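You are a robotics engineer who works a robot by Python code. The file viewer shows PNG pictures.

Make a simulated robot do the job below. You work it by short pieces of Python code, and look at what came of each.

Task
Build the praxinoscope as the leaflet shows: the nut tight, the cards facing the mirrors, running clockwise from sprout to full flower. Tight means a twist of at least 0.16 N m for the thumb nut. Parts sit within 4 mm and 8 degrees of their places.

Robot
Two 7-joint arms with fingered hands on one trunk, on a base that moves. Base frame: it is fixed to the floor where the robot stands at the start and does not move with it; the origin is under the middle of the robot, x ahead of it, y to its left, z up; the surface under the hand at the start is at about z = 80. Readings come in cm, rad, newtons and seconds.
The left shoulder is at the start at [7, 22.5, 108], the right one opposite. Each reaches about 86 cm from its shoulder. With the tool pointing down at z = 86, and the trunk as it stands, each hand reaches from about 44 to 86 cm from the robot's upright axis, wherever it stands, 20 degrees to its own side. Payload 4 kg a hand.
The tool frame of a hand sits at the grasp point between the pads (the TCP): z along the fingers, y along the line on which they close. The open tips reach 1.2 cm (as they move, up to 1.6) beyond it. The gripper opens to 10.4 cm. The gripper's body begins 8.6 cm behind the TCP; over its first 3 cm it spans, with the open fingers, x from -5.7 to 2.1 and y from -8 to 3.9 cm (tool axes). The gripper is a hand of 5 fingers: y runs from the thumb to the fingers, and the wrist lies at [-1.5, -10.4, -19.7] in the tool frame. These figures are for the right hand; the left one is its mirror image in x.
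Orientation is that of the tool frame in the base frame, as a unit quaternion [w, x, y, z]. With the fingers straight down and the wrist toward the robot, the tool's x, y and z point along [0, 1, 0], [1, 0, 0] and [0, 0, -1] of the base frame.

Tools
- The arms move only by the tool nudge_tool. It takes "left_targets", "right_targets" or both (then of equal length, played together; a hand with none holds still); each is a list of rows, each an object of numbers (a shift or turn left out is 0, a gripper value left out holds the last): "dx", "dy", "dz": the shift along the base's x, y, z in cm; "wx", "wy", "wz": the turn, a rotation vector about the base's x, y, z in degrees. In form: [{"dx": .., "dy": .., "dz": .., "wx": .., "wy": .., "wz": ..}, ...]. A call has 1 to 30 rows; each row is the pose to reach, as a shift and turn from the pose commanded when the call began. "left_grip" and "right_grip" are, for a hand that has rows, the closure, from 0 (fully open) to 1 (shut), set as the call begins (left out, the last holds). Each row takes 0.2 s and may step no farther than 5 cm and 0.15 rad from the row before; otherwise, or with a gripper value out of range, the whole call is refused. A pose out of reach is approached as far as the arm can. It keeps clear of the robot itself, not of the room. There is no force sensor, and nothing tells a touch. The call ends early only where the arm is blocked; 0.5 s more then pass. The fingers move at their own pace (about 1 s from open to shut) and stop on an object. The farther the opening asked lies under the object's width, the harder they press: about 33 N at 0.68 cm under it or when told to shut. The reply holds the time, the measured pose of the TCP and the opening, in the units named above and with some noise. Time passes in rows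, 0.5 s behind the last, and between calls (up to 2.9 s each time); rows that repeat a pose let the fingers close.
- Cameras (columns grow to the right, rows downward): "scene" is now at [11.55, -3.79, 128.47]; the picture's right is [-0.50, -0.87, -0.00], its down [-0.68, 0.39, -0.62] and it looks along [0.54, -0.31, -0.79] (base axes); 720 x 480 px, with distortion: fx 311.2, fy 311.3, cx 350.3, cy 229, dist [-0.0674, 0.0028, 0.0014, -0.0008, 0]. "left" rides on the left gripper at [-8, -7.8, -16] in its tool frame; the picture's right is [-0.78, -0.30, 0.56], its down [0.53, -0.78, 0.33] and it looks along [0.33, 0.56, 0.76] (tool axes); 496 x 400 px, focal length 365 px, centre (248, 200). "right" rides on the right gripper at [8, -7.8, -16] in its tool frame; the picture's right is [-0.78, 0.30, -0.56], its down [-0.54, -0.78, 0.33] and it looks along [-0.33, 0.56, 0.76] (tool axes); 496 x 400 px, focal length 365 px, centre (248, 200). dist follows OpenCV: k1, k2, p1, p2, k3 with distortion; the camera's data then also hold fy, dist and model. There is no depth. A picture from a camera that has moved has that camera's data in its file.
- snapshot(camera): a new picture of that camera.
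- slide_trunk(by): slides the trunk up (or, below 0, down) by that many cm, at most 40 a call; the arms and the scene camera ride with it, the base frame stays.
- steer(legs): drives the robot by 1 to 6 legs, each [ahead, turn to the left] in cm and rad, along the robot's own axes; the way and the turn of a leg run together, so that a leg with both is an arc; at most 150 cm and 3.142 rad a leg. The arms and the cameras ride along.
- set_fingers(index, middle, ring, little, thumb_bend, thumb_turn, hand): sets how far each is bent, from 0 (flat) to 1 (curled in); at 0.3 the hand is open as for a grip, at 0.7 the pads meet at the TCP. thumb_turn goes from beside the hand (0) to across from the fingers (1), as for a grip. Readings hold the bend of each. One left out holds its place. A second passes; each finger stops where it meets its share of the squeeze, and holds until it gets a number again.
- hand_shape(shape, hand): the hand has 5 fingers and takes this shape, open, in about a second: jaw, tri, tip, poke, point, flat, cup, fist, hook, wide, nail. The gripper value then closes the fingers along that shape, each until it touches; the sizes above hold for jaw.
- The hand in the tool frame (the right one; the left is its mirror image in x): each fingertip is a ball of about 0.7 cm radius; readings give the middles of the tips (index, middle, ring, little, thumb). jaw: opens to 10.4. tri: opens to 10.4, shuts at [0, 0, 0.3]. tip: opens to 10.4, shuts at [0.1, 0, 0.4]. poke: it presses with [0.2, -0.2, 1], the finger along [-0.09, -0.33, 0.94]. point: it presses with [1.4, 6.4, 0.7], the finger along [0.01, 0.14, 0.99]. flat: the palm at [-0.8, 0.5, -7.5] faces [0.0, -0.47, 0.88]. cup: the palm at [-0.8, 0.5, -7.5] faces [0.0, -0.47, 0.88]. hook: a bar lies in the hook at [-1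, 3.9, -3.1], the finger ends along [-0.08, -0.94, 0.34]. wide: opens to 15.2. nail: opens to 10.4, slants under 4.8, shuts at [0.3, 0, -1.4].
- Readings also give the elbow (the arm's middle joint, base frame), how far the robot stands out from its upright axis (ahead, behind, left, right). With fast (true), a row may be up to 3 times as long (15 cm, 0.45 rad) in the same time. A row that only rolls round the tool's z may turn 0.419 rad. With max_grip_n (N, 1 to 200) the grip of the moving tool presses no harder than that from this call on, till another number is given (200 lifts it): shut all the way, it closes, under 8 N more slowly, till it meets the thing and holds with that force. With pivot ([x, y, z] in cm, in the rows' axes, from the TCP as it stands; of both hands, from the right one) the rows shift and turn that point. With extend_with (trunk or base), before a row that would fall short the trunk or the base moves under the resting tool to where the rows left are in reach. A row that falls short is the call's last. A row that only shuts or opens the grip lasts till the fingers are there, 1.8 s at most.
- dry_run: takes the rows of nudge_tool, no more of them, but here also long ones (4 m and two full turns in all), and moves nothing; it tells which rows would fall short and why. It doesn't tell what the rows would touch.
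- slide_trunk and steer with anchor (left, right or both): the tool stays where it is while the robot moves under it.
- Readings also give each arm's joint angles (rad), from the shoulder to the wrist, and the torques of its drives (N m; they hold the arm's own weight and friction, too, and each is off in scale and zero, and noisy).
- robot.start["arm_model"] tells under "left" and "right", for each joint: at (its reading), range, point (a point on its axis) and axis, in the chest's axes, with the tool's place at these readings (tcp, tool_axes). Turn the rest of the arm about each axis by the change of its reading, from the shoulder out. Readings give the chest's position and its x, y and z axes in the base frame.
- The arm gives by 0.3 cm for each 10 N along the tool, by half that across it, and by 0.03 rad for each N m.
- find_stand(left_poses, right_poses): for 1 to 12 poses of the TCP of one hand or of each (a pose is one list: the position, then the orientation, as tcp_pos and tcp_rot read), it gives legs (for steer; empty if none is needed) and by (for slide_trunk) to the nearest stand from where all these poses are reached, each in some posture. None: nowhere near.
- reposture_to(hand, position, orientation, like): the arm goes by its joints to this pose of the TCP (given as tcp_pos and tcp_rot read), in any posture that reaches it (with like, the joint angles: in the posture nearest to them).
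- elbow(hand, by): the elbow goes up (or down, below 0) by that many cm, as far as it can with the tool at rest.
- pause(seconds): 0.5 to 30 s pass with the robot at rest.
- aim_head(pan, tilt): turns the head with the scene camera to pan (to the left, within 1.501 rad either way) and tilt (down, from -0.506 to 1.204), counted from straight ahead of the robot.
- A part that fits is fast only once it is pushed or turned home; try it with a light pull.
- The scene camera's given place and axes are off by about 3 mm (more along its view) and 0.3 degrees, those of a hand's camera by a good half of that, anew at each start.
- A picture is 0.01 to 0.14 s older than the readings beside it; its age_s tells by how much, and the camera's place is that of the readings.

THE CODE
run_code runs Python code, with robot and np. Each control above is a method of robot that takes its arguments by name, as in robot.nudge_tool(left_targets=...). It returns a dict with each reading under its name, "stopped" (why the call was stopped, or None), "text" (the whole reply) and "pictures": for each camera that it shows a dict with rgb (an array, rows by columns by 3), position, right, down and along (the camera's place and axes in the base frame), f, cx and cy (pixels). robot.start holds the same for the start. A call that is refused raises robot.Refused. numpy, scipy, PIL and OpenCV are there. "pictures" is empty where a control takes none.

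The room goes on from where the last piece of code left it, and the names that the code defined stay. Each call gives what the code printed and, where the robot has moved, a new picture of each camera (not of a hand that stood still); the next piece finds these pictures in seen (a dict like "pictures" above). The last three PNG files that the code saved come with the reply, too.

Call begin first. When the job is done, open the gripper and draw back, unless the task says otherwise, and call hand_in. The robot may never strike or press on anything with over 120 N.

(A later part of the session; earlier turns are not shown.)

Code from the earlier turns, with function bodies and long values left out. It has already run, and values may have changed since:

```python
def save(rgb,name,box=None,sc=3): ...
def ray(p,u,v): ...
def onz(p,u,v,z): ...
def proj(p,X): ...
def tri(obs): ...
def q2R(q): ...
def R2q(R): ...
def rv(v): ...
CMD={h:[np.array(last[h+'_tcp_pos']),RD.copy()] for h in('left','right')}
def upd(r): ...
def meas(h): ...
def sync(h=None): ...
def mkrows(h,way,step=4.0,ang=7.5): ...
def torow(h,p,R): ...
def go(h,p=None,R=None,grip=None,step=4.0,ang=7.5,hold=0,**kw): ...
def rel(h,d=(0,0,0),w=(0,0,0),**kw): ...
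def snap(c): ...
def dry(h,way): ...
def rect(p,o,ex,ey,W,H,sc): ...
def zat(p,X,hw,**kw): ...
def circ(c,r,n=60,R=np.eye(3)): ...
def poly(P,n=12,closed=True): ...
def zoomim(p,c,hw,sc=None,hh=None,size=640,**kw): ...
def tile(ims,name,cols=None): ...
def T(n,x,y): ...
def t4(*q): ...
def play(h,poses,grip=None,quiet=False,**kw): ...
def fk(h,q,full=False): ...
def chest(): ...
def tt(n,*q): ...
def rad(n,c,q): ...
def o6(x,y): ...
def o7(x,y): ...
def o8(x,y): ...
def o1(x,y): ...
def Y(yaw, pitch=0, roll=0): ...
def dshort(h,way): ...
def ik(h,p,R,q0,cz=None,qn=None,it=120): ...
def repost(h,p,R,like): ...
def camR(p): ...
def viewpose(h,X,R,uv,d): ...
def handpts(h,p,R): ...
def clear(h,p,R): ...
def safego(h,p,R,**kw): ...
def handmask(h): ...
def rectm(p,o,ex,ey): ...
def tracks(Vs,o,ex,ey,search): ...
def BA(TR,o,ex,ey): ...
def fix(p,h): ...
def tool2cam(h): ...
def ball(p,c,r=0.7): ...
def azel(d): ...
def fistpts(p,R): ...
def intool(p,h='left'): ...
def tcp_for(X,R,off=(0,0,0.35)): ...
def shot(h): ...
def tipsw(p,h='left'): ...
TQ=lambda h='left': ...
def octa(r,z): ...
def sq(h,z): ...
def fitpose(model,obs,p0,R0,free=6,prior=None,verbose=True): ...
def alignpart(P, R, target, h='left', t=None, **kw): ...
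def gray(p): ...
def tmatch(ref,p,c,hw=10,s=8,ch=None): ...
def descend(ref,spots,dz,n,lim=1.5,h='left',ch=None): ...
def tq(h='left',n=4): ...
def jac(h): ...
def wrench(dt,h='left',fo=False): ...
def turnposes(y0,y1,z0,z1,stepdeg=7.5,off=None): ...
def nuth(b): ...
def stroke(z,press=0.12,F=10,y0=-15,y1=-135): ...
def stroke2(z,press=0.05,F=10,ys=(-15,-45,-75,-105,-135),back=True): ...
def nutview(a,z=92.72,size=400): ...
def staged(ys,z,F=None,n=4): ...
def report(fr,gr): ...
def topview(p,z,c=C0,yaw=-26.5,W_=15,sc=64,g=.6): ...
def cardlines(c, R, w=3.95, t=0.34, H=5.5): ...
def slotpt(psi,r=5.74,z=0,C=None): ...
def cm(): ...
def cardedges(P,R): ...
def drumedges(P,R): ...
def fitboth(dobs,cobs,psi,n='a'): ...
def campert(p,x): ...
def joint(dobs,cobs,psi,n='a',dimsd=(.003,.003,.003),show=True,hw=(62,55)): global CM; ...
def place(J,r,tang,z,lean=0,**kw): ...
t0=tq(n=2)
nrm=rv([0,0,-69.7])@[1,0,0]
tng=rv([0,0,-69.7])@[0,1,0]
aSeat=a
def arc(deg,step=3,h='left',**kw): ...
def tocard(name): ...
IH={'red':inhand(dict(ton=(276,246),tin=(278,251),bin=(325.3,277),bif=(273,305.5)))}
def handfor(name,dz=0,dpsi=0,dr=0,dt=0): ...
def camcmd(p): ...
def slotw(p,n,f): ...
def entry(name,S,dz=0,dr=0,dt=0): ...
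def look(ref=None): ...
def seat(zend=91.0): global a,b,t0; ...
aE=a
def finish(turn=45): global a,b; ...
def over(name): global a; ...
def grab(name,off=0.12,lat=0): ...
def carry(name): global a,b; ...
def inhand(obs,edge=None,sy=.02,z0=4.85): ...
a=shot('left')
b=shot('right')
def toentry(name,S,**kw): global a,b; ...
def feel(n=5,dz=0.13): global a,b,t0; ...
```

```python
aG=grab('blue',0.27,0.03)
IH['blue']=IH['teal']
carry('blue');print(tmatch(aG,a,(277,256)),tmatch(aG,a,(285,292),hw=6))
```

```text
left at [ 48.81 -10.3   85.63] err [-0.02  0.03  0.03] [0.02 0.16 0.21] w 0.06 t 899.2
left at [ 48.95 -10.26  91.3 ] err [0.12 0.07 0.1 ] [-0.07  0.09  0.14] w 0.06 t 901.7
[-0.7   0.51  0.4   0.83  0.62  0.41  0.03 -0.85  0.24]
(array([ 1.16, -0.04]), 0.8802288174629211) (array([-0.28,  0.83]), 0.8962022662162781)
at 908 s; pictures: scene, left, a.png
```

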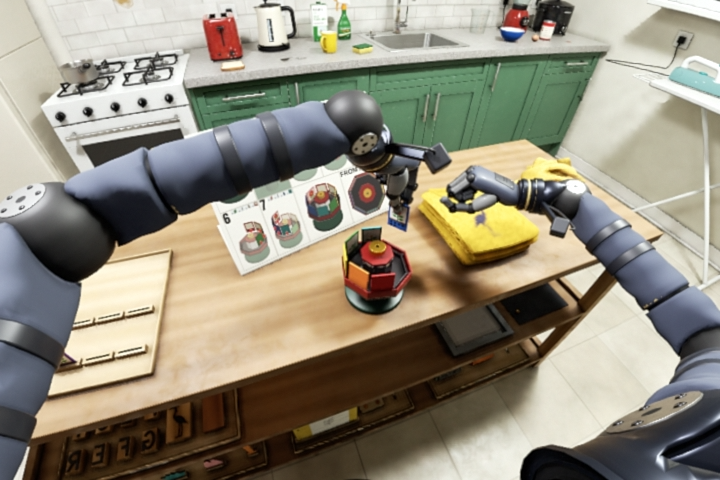

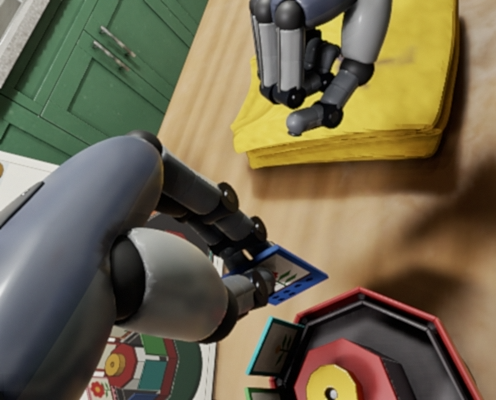

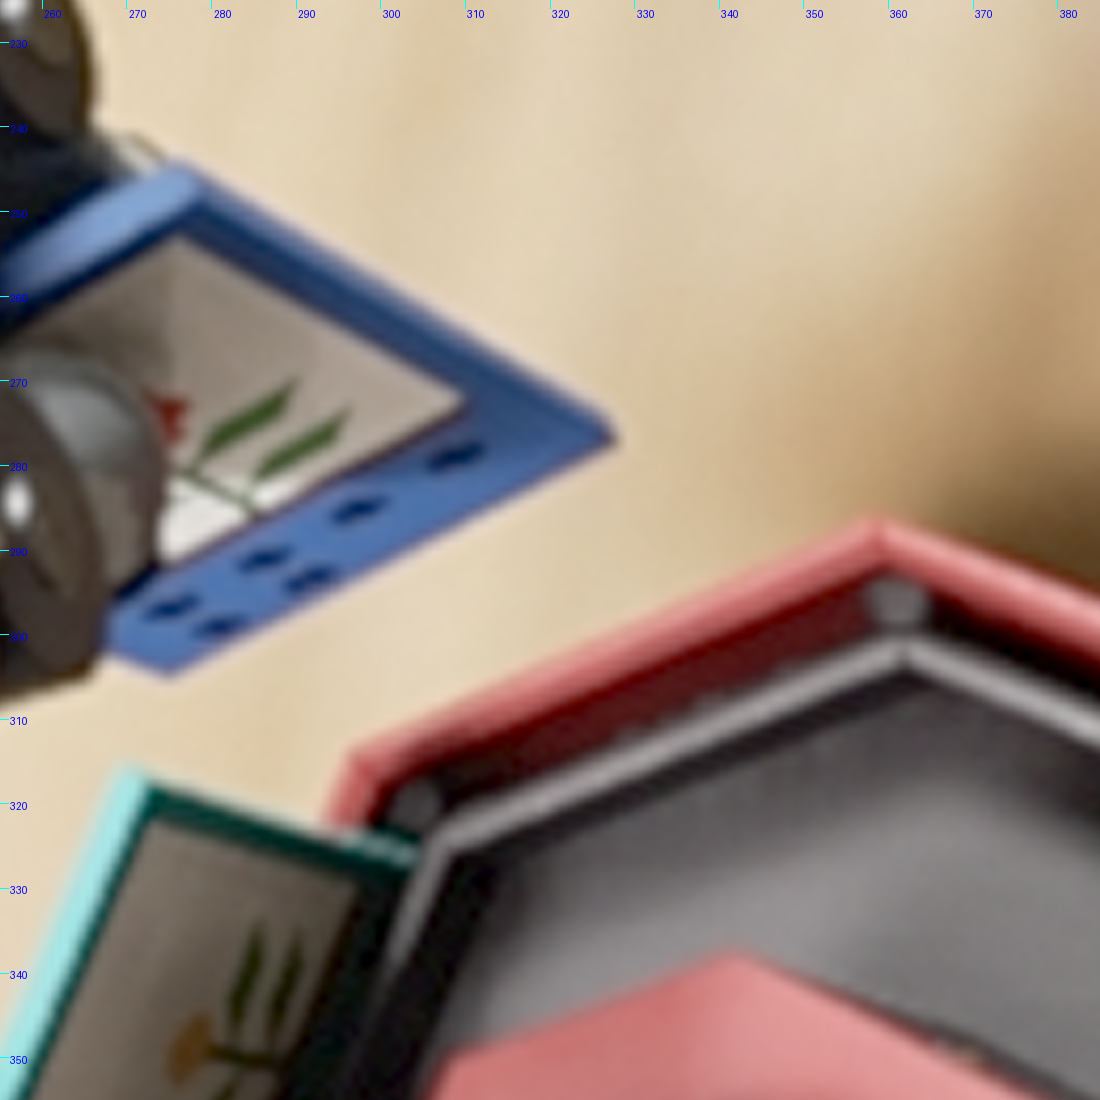

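```python
IH['blue']=inhand(dict(ton=(276.5,243.7),tin=(279,248.7),bin=(328.5,277.3),bif=(275,305.4)))
S2=slotw(a,(361.5,302),(307,324));print(S2)
toentry('blue',S2,dr=-0.03,dt=0.03)
```

```text
inhand [-0.1  -0.41  4.82] [ 4.79 -0.14  0.77] pinch [-0.09 -0.01 -0.01] res [ 0.4 -0.1 -0.3  0.1 -0.2 -0.   0.1  0. ]
(array([ 31.08, -63.52,  87.52]), np.float64(-70.42347509281501), np.float64(4.5005664240458385))
left at [ 31.1  -63.81  92.5 ] err [-0.14  0.04  0.02] [0.26 0.34 0.32] w 0.0 t 910.7
at 911 s; pictures: scene, left, a.png
```

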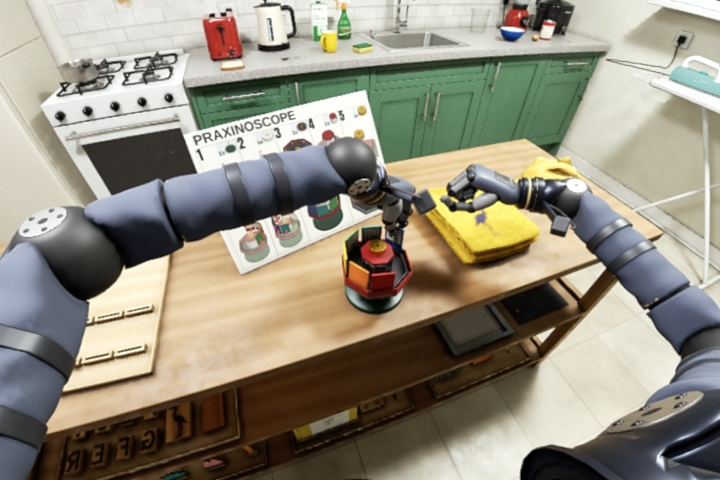

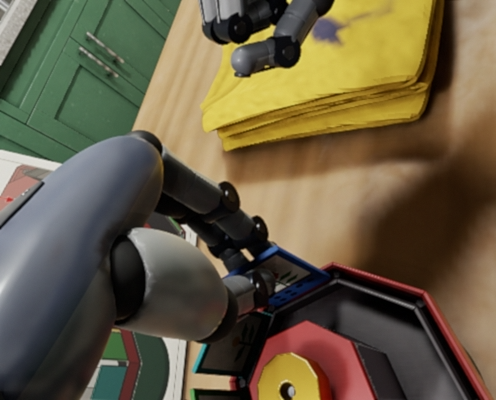

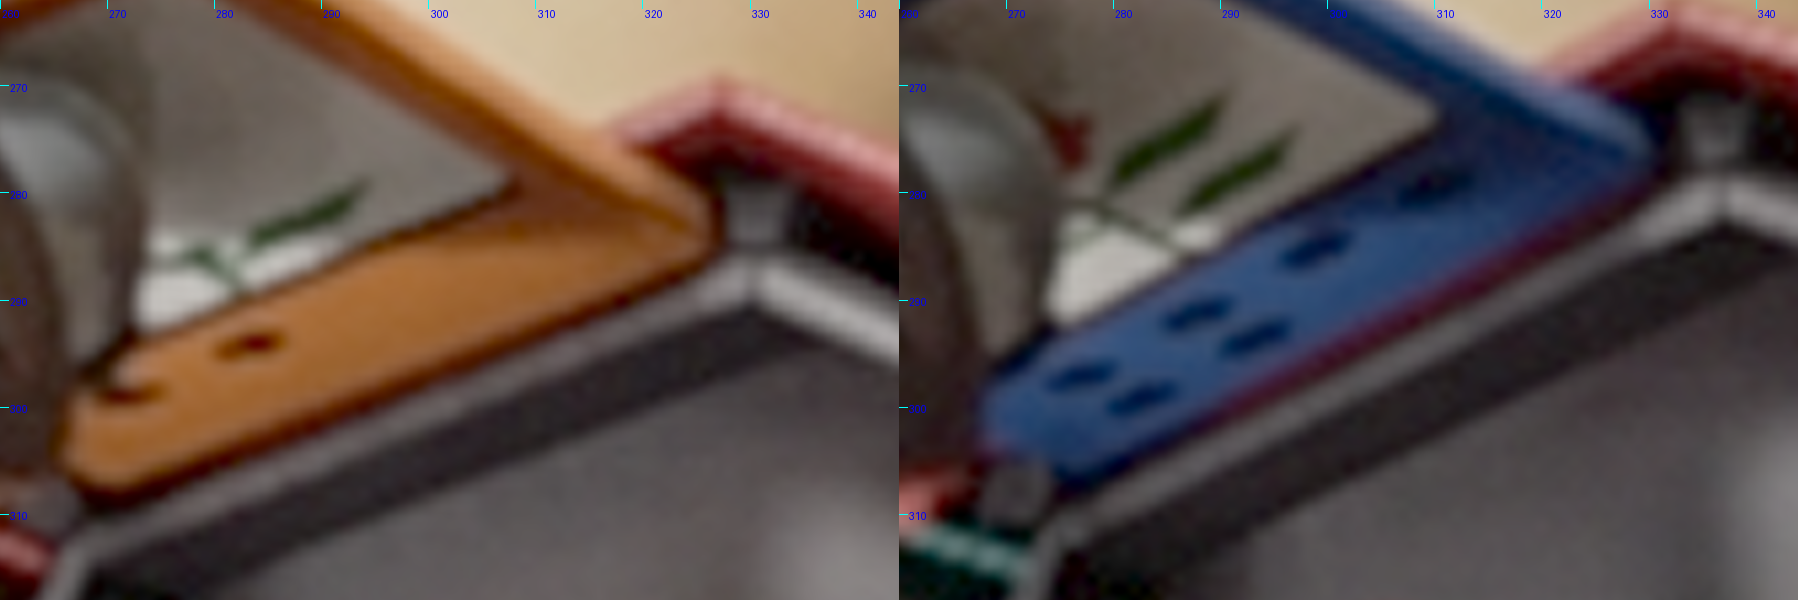

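```python
rel('left',-tng*0.04,quiet=True)
if feel(5):
    seat(90.85)
    tile([zoomim(aSeat,(300,285),45,gain=.55),zoomim(a,(300,285),45,gain=.55),zoomim(b,(75,225),40,gain=.8)],'a.png',3)
```

```text
92.35 [-0.04 -0.14 -0.06] [ 0.15 -0.12 -0.26] [-0.01 -0.07] [0.11 0.19]
92.22 [ 0.08 -0.03  0.08] [-0.25  0.28  0.19] [-0.05 -0.66] [0.43 0.27]
92.09 [-0.1   0.01  0.03] [-0.37  0.47  0.2 ] [ 0.12 -0.53] [-0.13 -0.19]
91.96 [-0.1  -0.05  0.01] [-0.16  0.32  0.22] [ 0.02 -0.53] [0.15 0.07]
91.83 [ 0.09 -0.05 -0.  ] [-0.22  0.12  0.17] [ 0.13 -0.48] [ 0.69 -0.85]
91.61 [ 0.03 -0.07  0.1 ] [ 0.15 -0.41 -0.88] [ 0.08 -0.06]
91.39 [ 0.06 -0.1   0.02] [-0.1   0.05 -0.06] [-0.3  -0.02]
91.09 [0.04 0.   0.15] [ 0.04 -0.06  2.41] [-0.91 -0.74]
stop
at 926 s; pictures: scene, left, c.png, a.png
```

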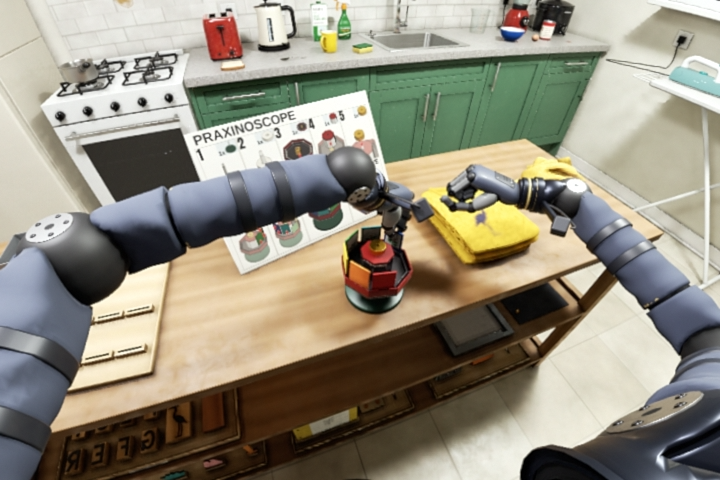

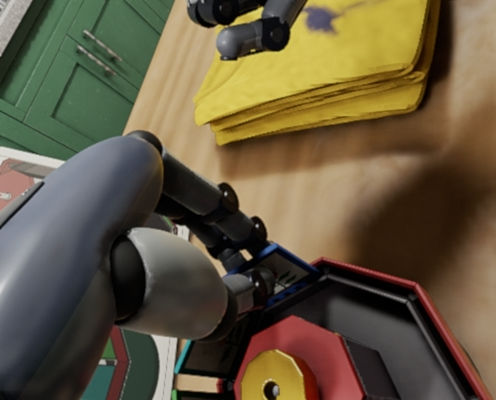

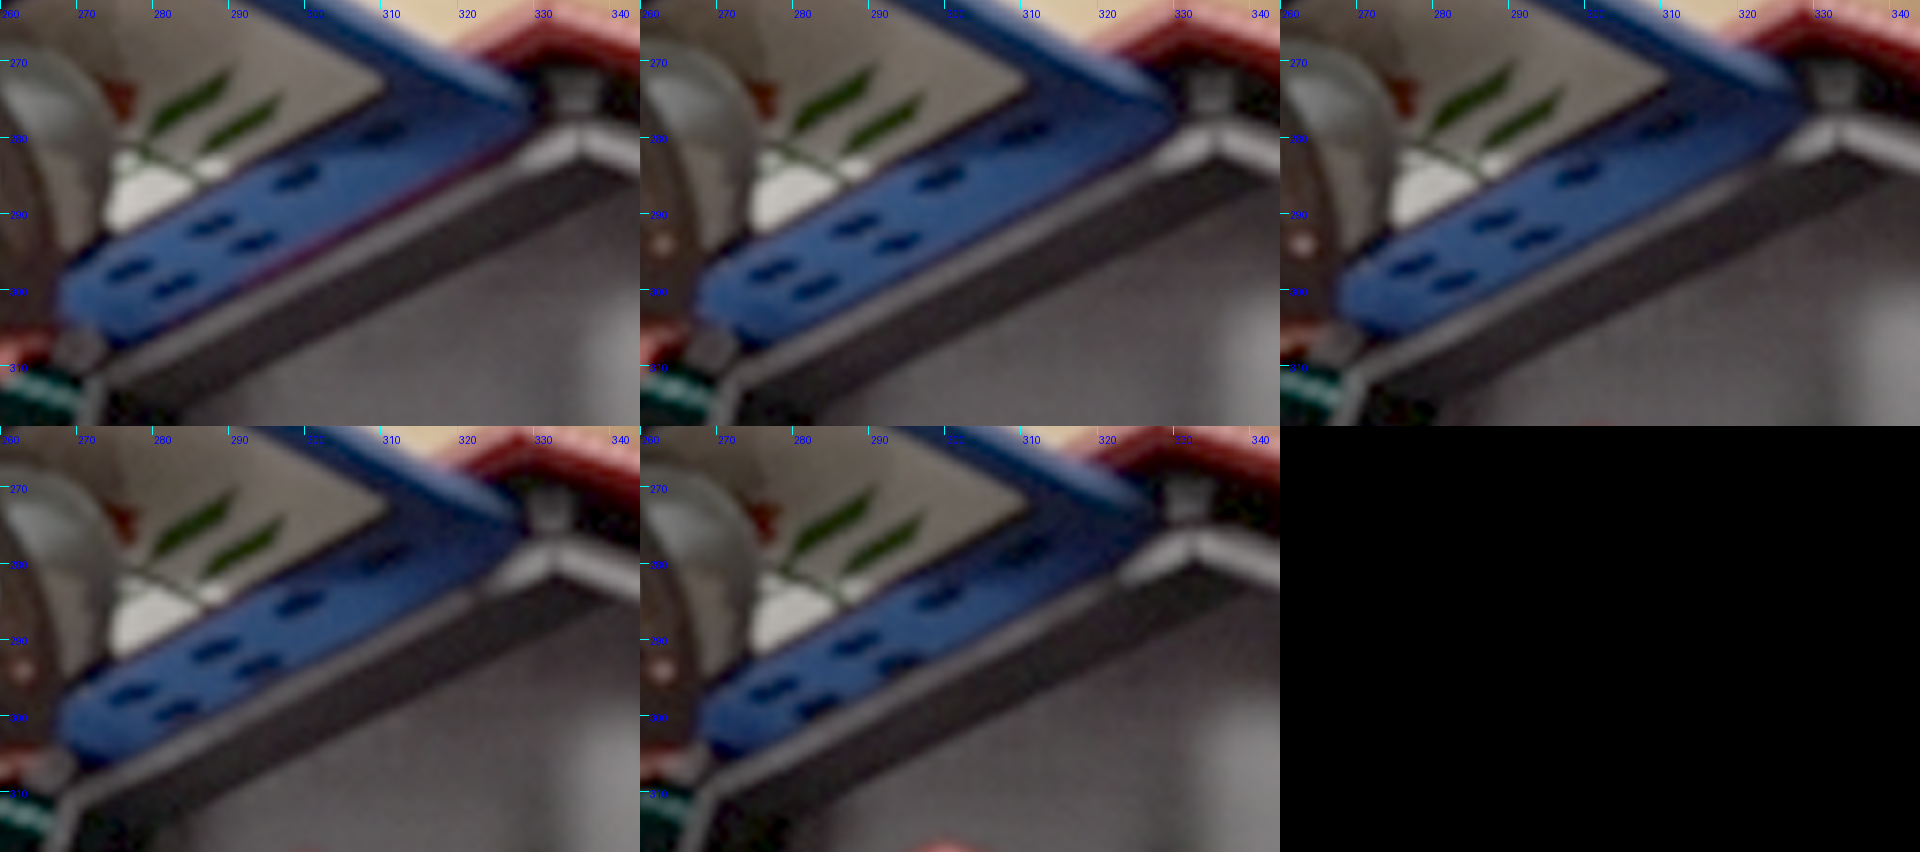

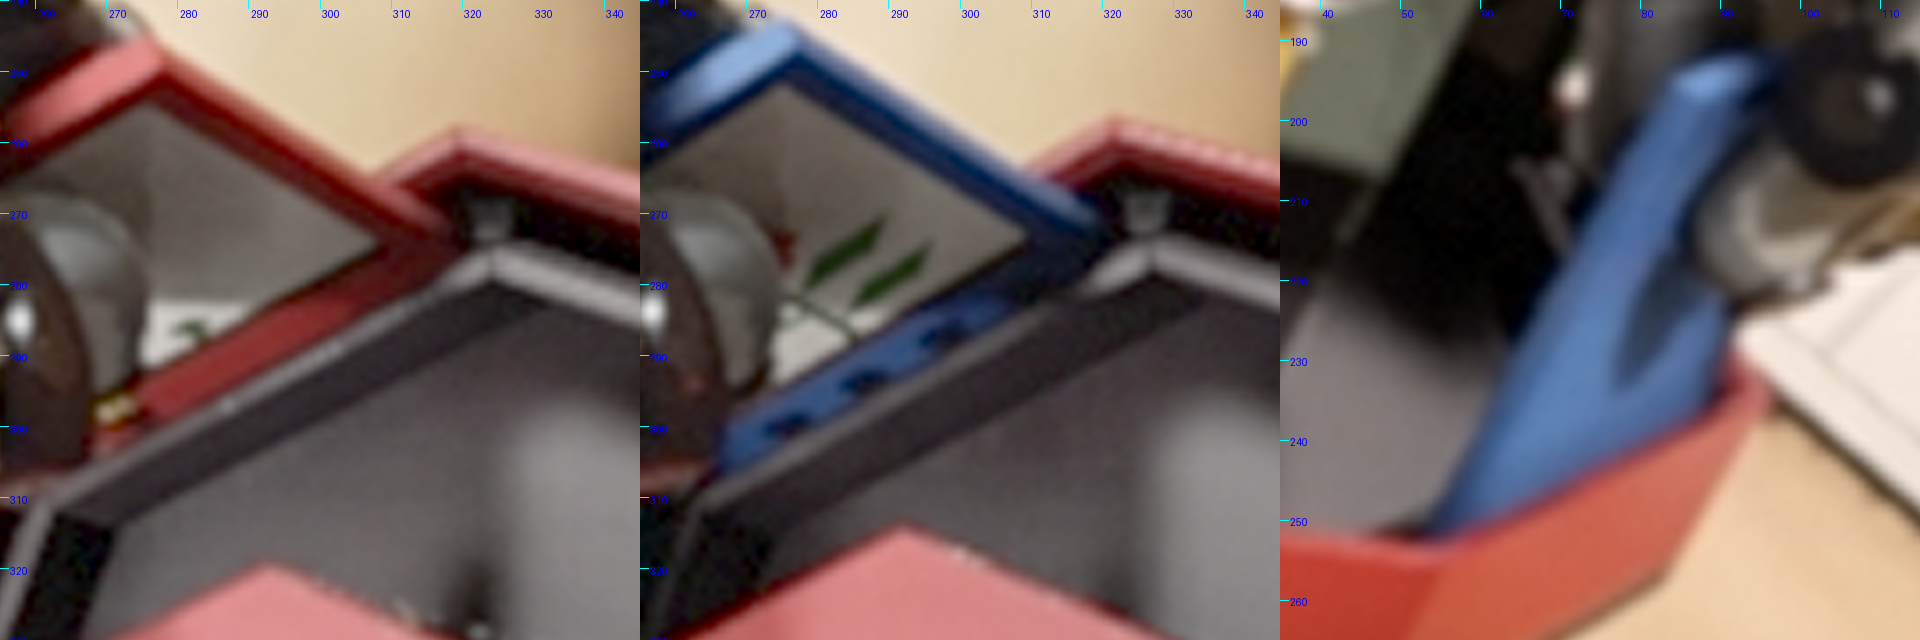

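```python
finish(43.5)
```

```text
left at [ 34.35 -60.77  93.33] err [-0.05 -0.06 -0.06] [0.11 0.19 0.23] w 1.31 t 934.8
rim vs ref (array([ 0.8 , -0.98]), 0.9796128273010254)
at 935 s; pictures: scene, left, a.png
```

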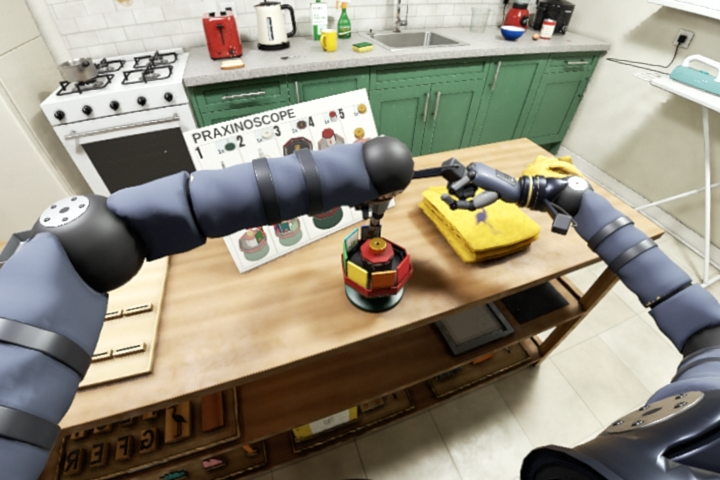

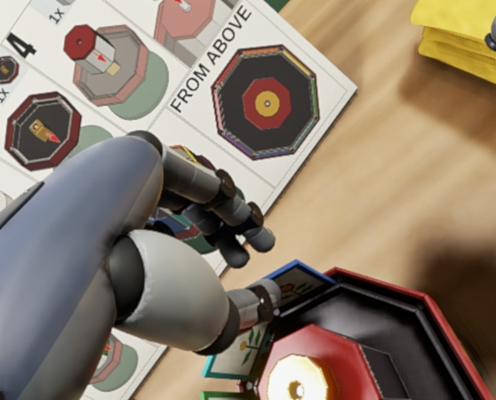

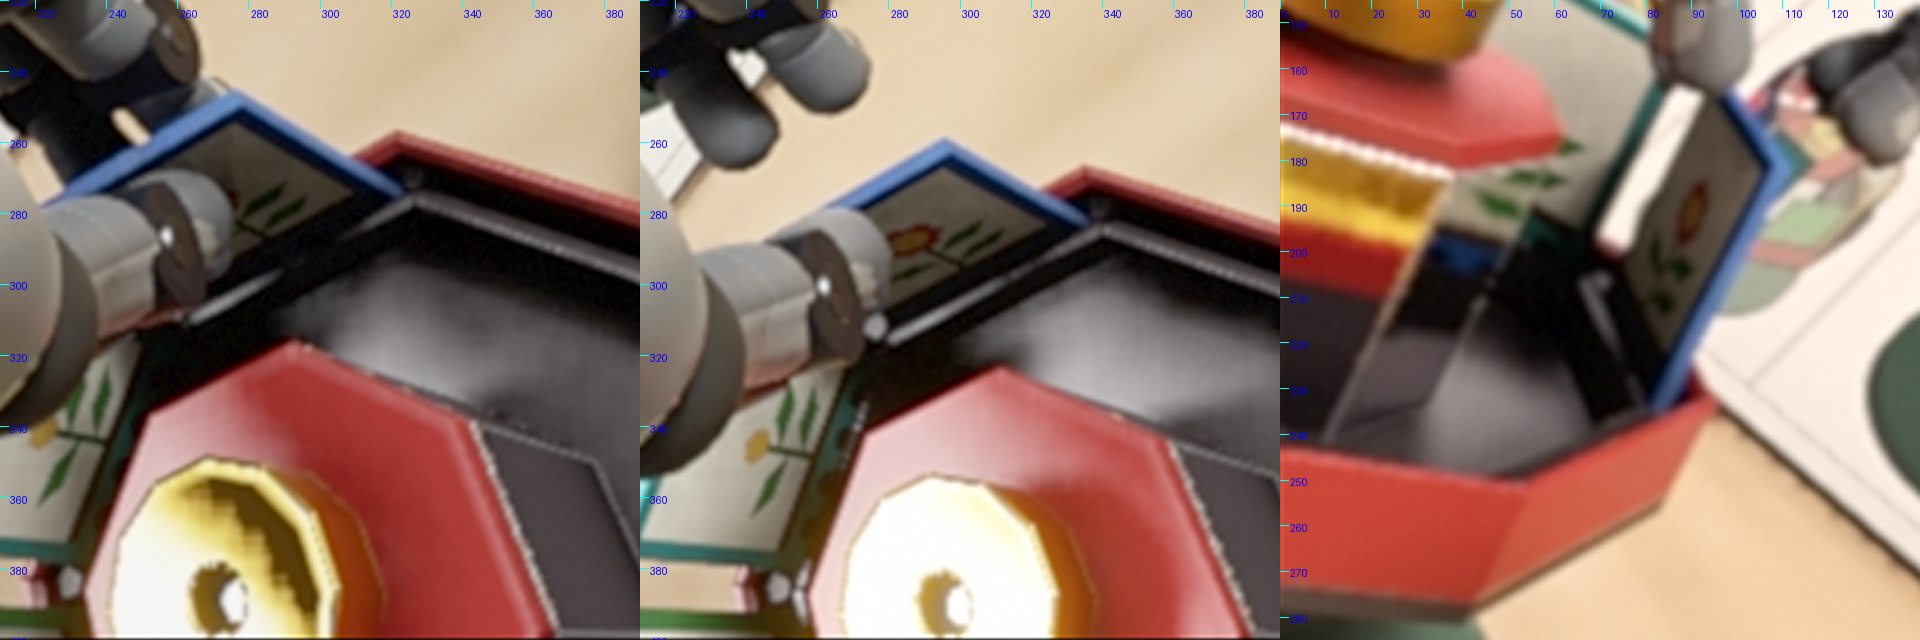

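```python
over('purple')
```

```text
left at [41.98 -2.52 88.91] err [-0.06  0.26  0.04] [-0.12  0.34  0.3 ] w 2.06 t 941.0
at 941 s; pictures: scene, left, a.png
```

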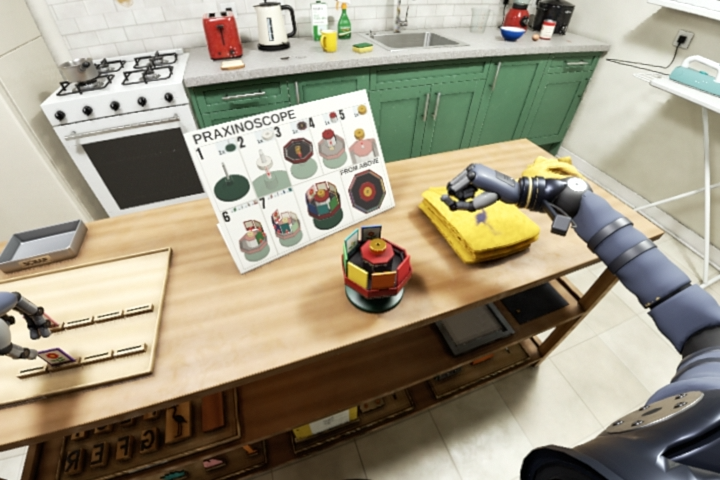

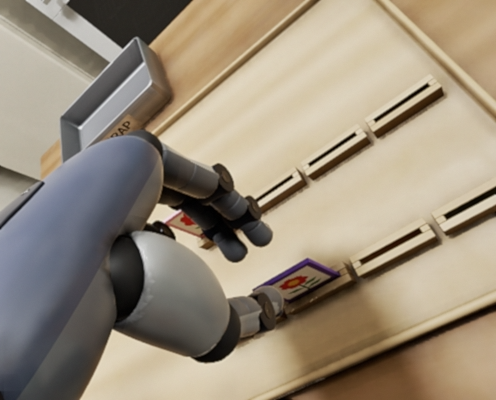

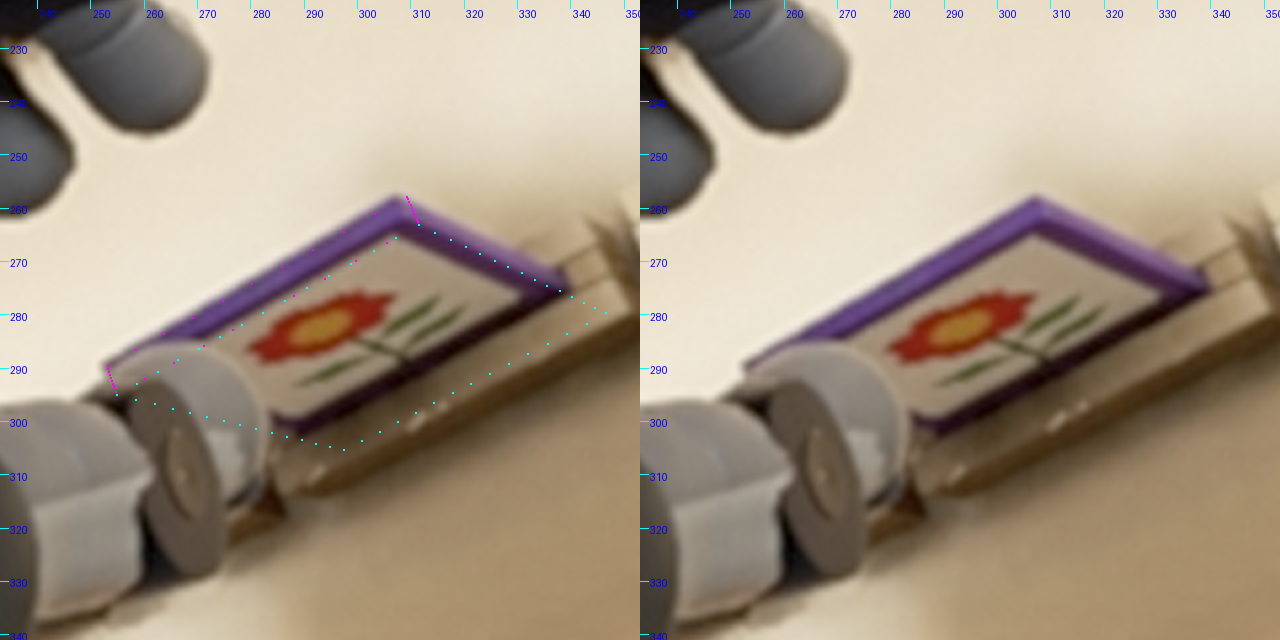

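```python
aG=grab('purple',0.25,-0.03)
IH['purple']=IH['blue']
carry('purple');print(tmatch(aG,a,(277,256)),tmatch(aG,a,(285,292),hw=6))
```

```text
left at [41.99 -2.74 85.57] err [-0.09  0.08 -0.03] [-0.05  0.25  0.46] w 0.0 t 944.2
left at [42.05 -2.69 91.24] err [-0.03  0.13  0.04] [-0.05  0.25  0.3 ] w 0.0 t 946.4
[-0.85  0.24  0.39  0.96  0.47  0.42 -0.05 -0.88  0.22]
(array([ 1.35, -2.26]), 0.916155219078064) (array([0.01, 0.35]), 0.9480046629905701)
at 953 s; pictures: scene, left, a.png
```

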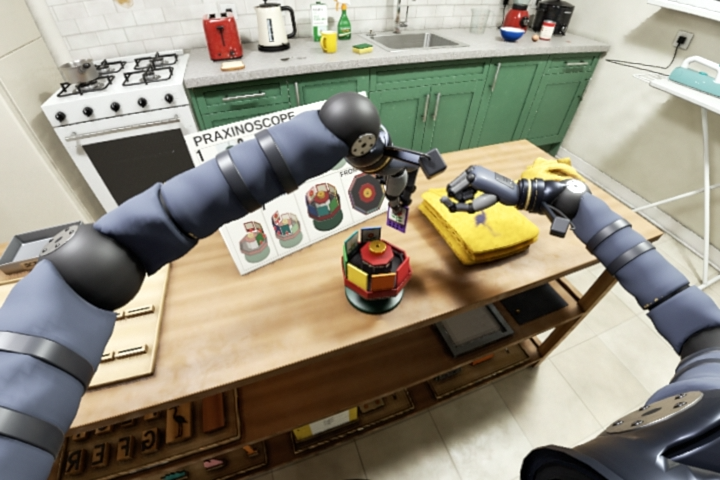

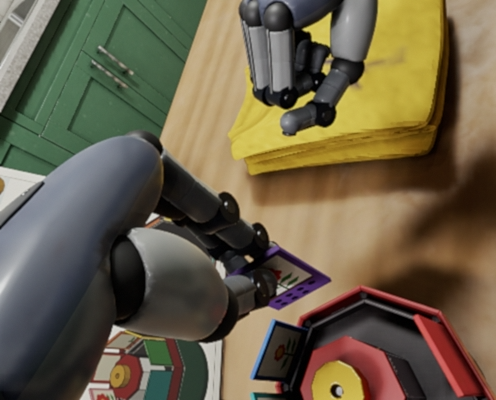

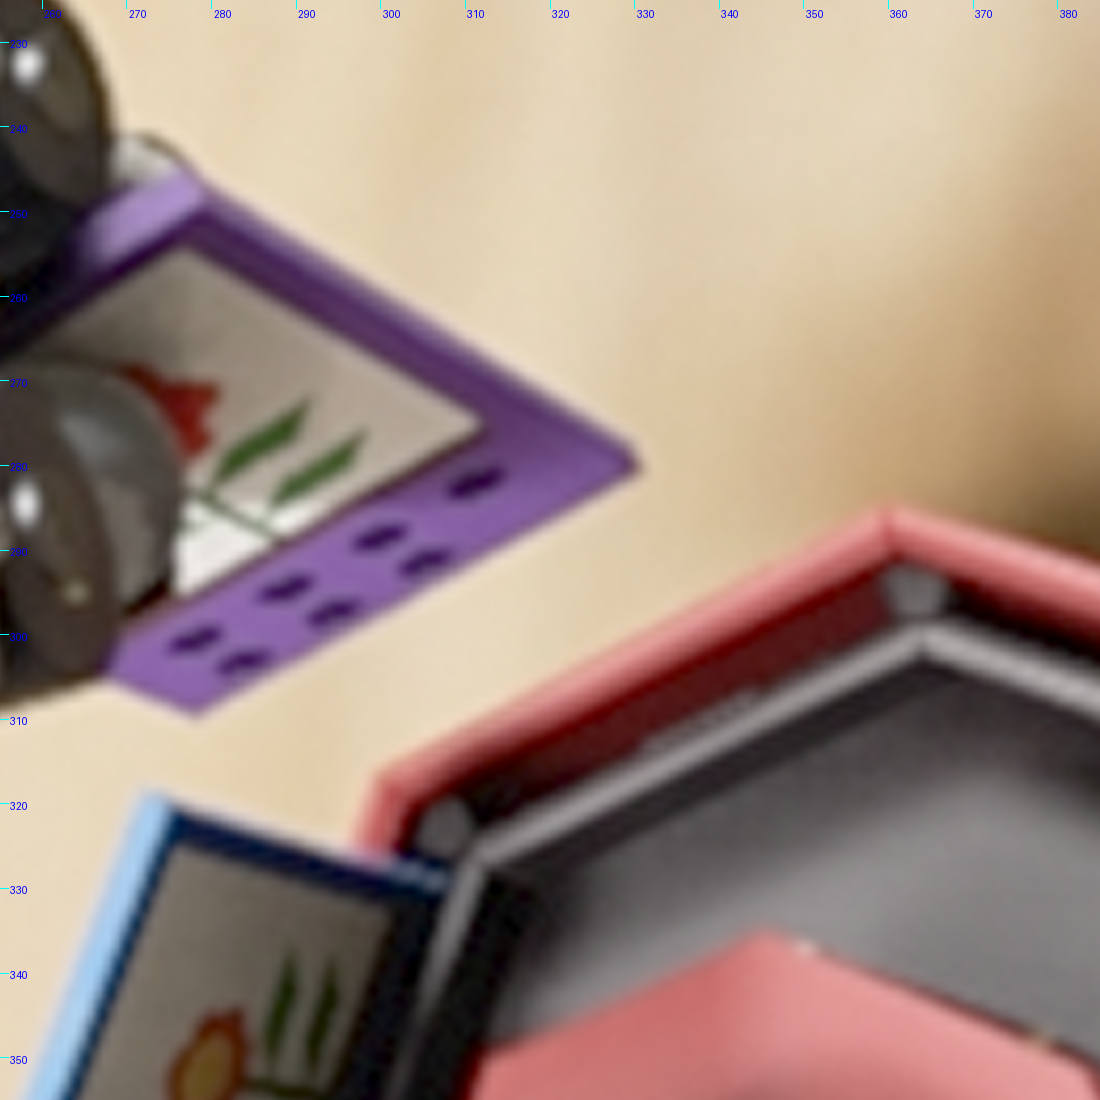

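```python
IH['purple']=inhand(dict(ton=(277.5,244.5),tin=(279.8,249.7),bin=(331.3,280.4),bif=(278.2,310)),sy=.05)
S2=slotw(a,(364,300.5),(311.3,326.3));print(S2)
toentry('purple',S2,dr=-0.03,dt=0.02)
```

```text
inhand [-0.19 -0.71  4.82] [ 6.7  -0.69 -0.58] pinch [-0.12 -0.15 -0.  ] res [ 0.3  0.1 -0.2 -0.  -0.  -0.  -0.   0. ]
(array([ 31.2 , -63.47,  87.52]), np.float64(-69.5955221838835), np.float64(4.464375277395389))
left at [ 31.49 -63.98  92.56] err [ 0.04 -0.07  0.05] [0.45 0.16 0.39] w 0.0 t 955.9
at 956 s; pictures: scene, left, a.png
```

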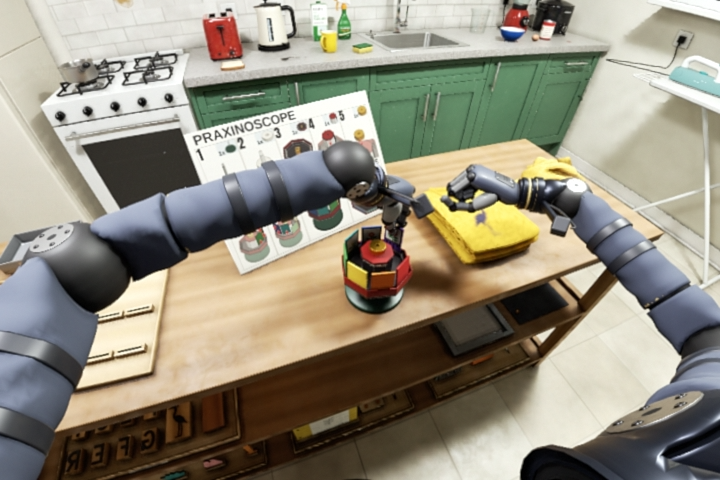

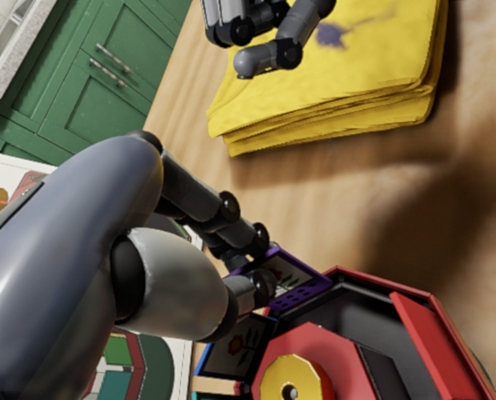

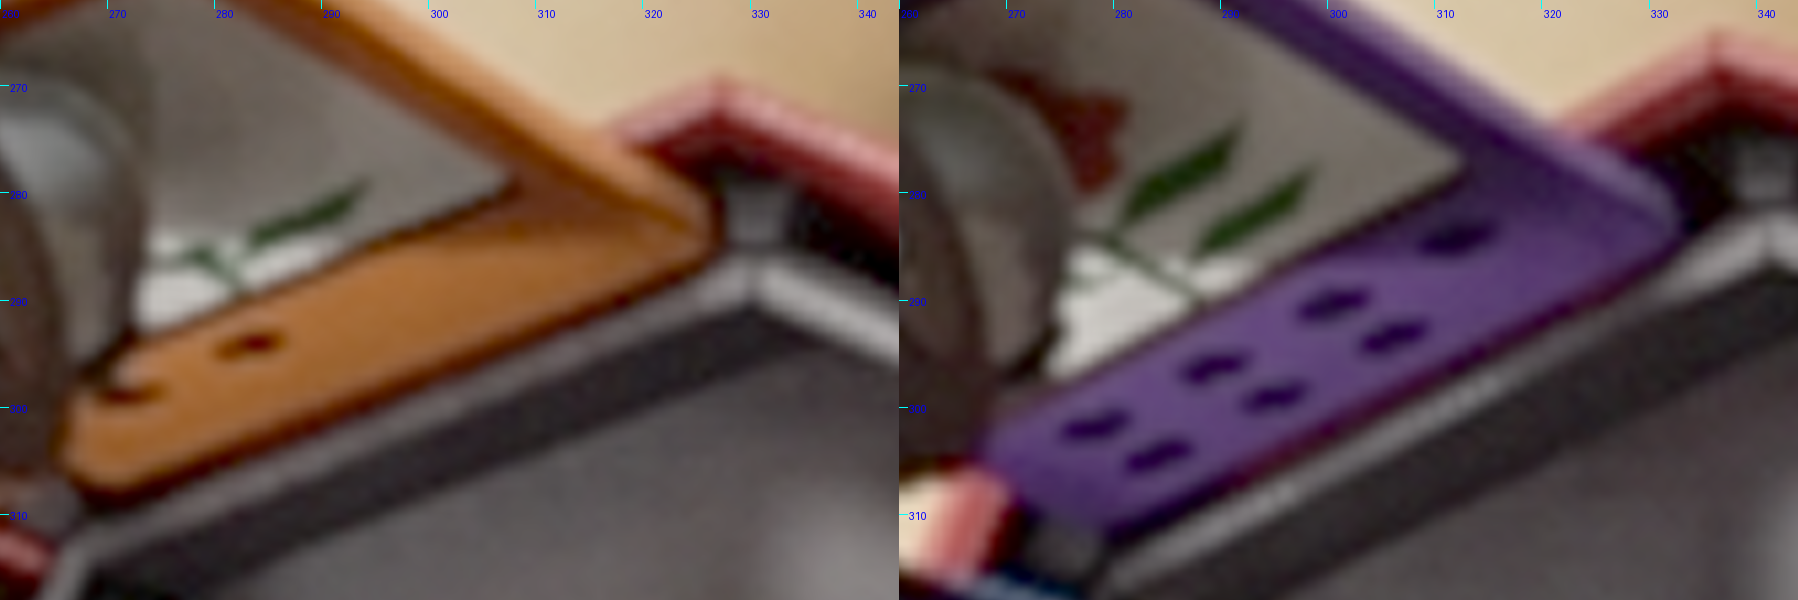

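```python
rel('left',-tng*0.22,quiet=True);a=shot('left')
tile([zoomim(p,(304,292),42,hh=28,gain=.55,size=900) for p in (aE,a)],'a.png',2)
```

```text
at 957 s; pictures: scene, a.png
```

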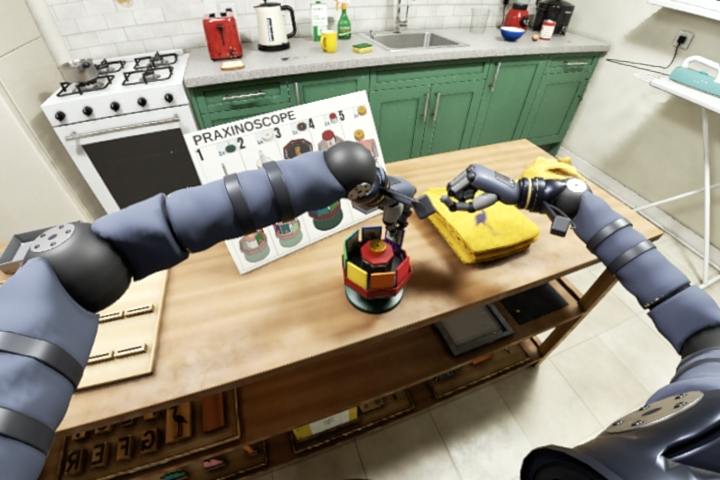

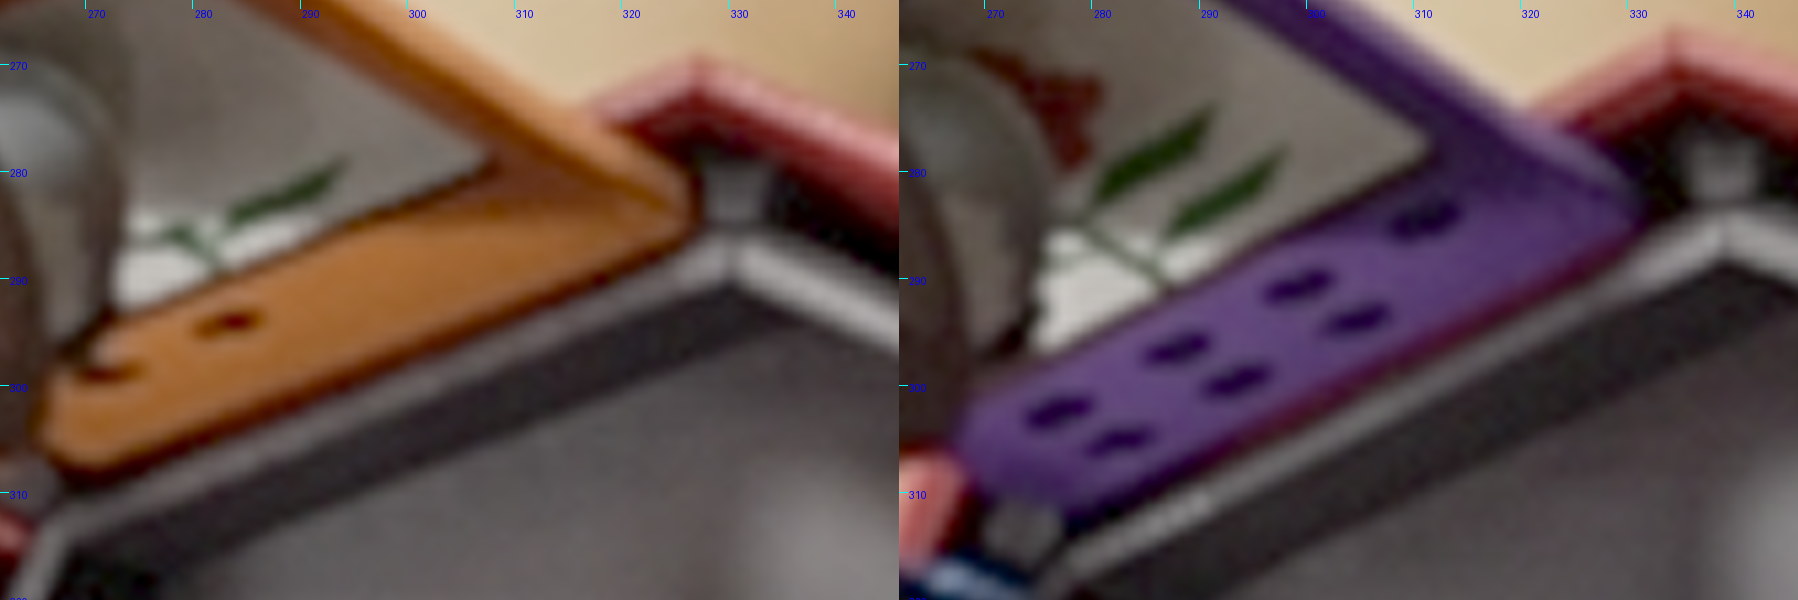

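```python
rel('left',-tng*0.13,quiet=True);aP=shot('left')
if feel(5):
    seat(90.85)
    tile([zoomim(aSeat,(300,285),45,gain=.55),zoomim(a,(300,285),45,gain=.55),zoomim(b,(75,225),40,gain=.8)],'a.png',3)
```

```text
92.38 [-0.17 -0.08 -0.03] [ 0.09 -0.24 -0.21] [-0.05 -0.03] [0.14 0.2 ]
92.25 [ 0.07 -0.12  0.03] [-0.    0.45  0.28] [ 0.06 -0.2 ] [0.67 0.14]
92.12 [-0.06 -0.09 -0.06] [-0.11  0.16 -0.07] [ 0.04 -0.25] [0.09 0.63]
91.99 [ 0.03 -0.06  0.05] [-0.23  0.55  0.5 ] [-0.03 -0.27] [0.87 0.26]
91.86 [-0.04 -0.23  0.03] [-0.04  0.33  0.09] [ 0.03 -0.3 ] [1.47 0.42]
91.64 [-0.1  -0.09 -0.02] [0.14 0.28 0.29] [0.06 0.17]
91.42 [ 0.05 -0.24 -0.08] [ 0.1  -0.29  0.28] [0.42 1.15]
91.12 [-0.01 -0.02  0.16] [-0.01 -0.26  2.55] [0.37 1.14]
stop
at 973 s; pictures: scene, left, c.png, a.png
```

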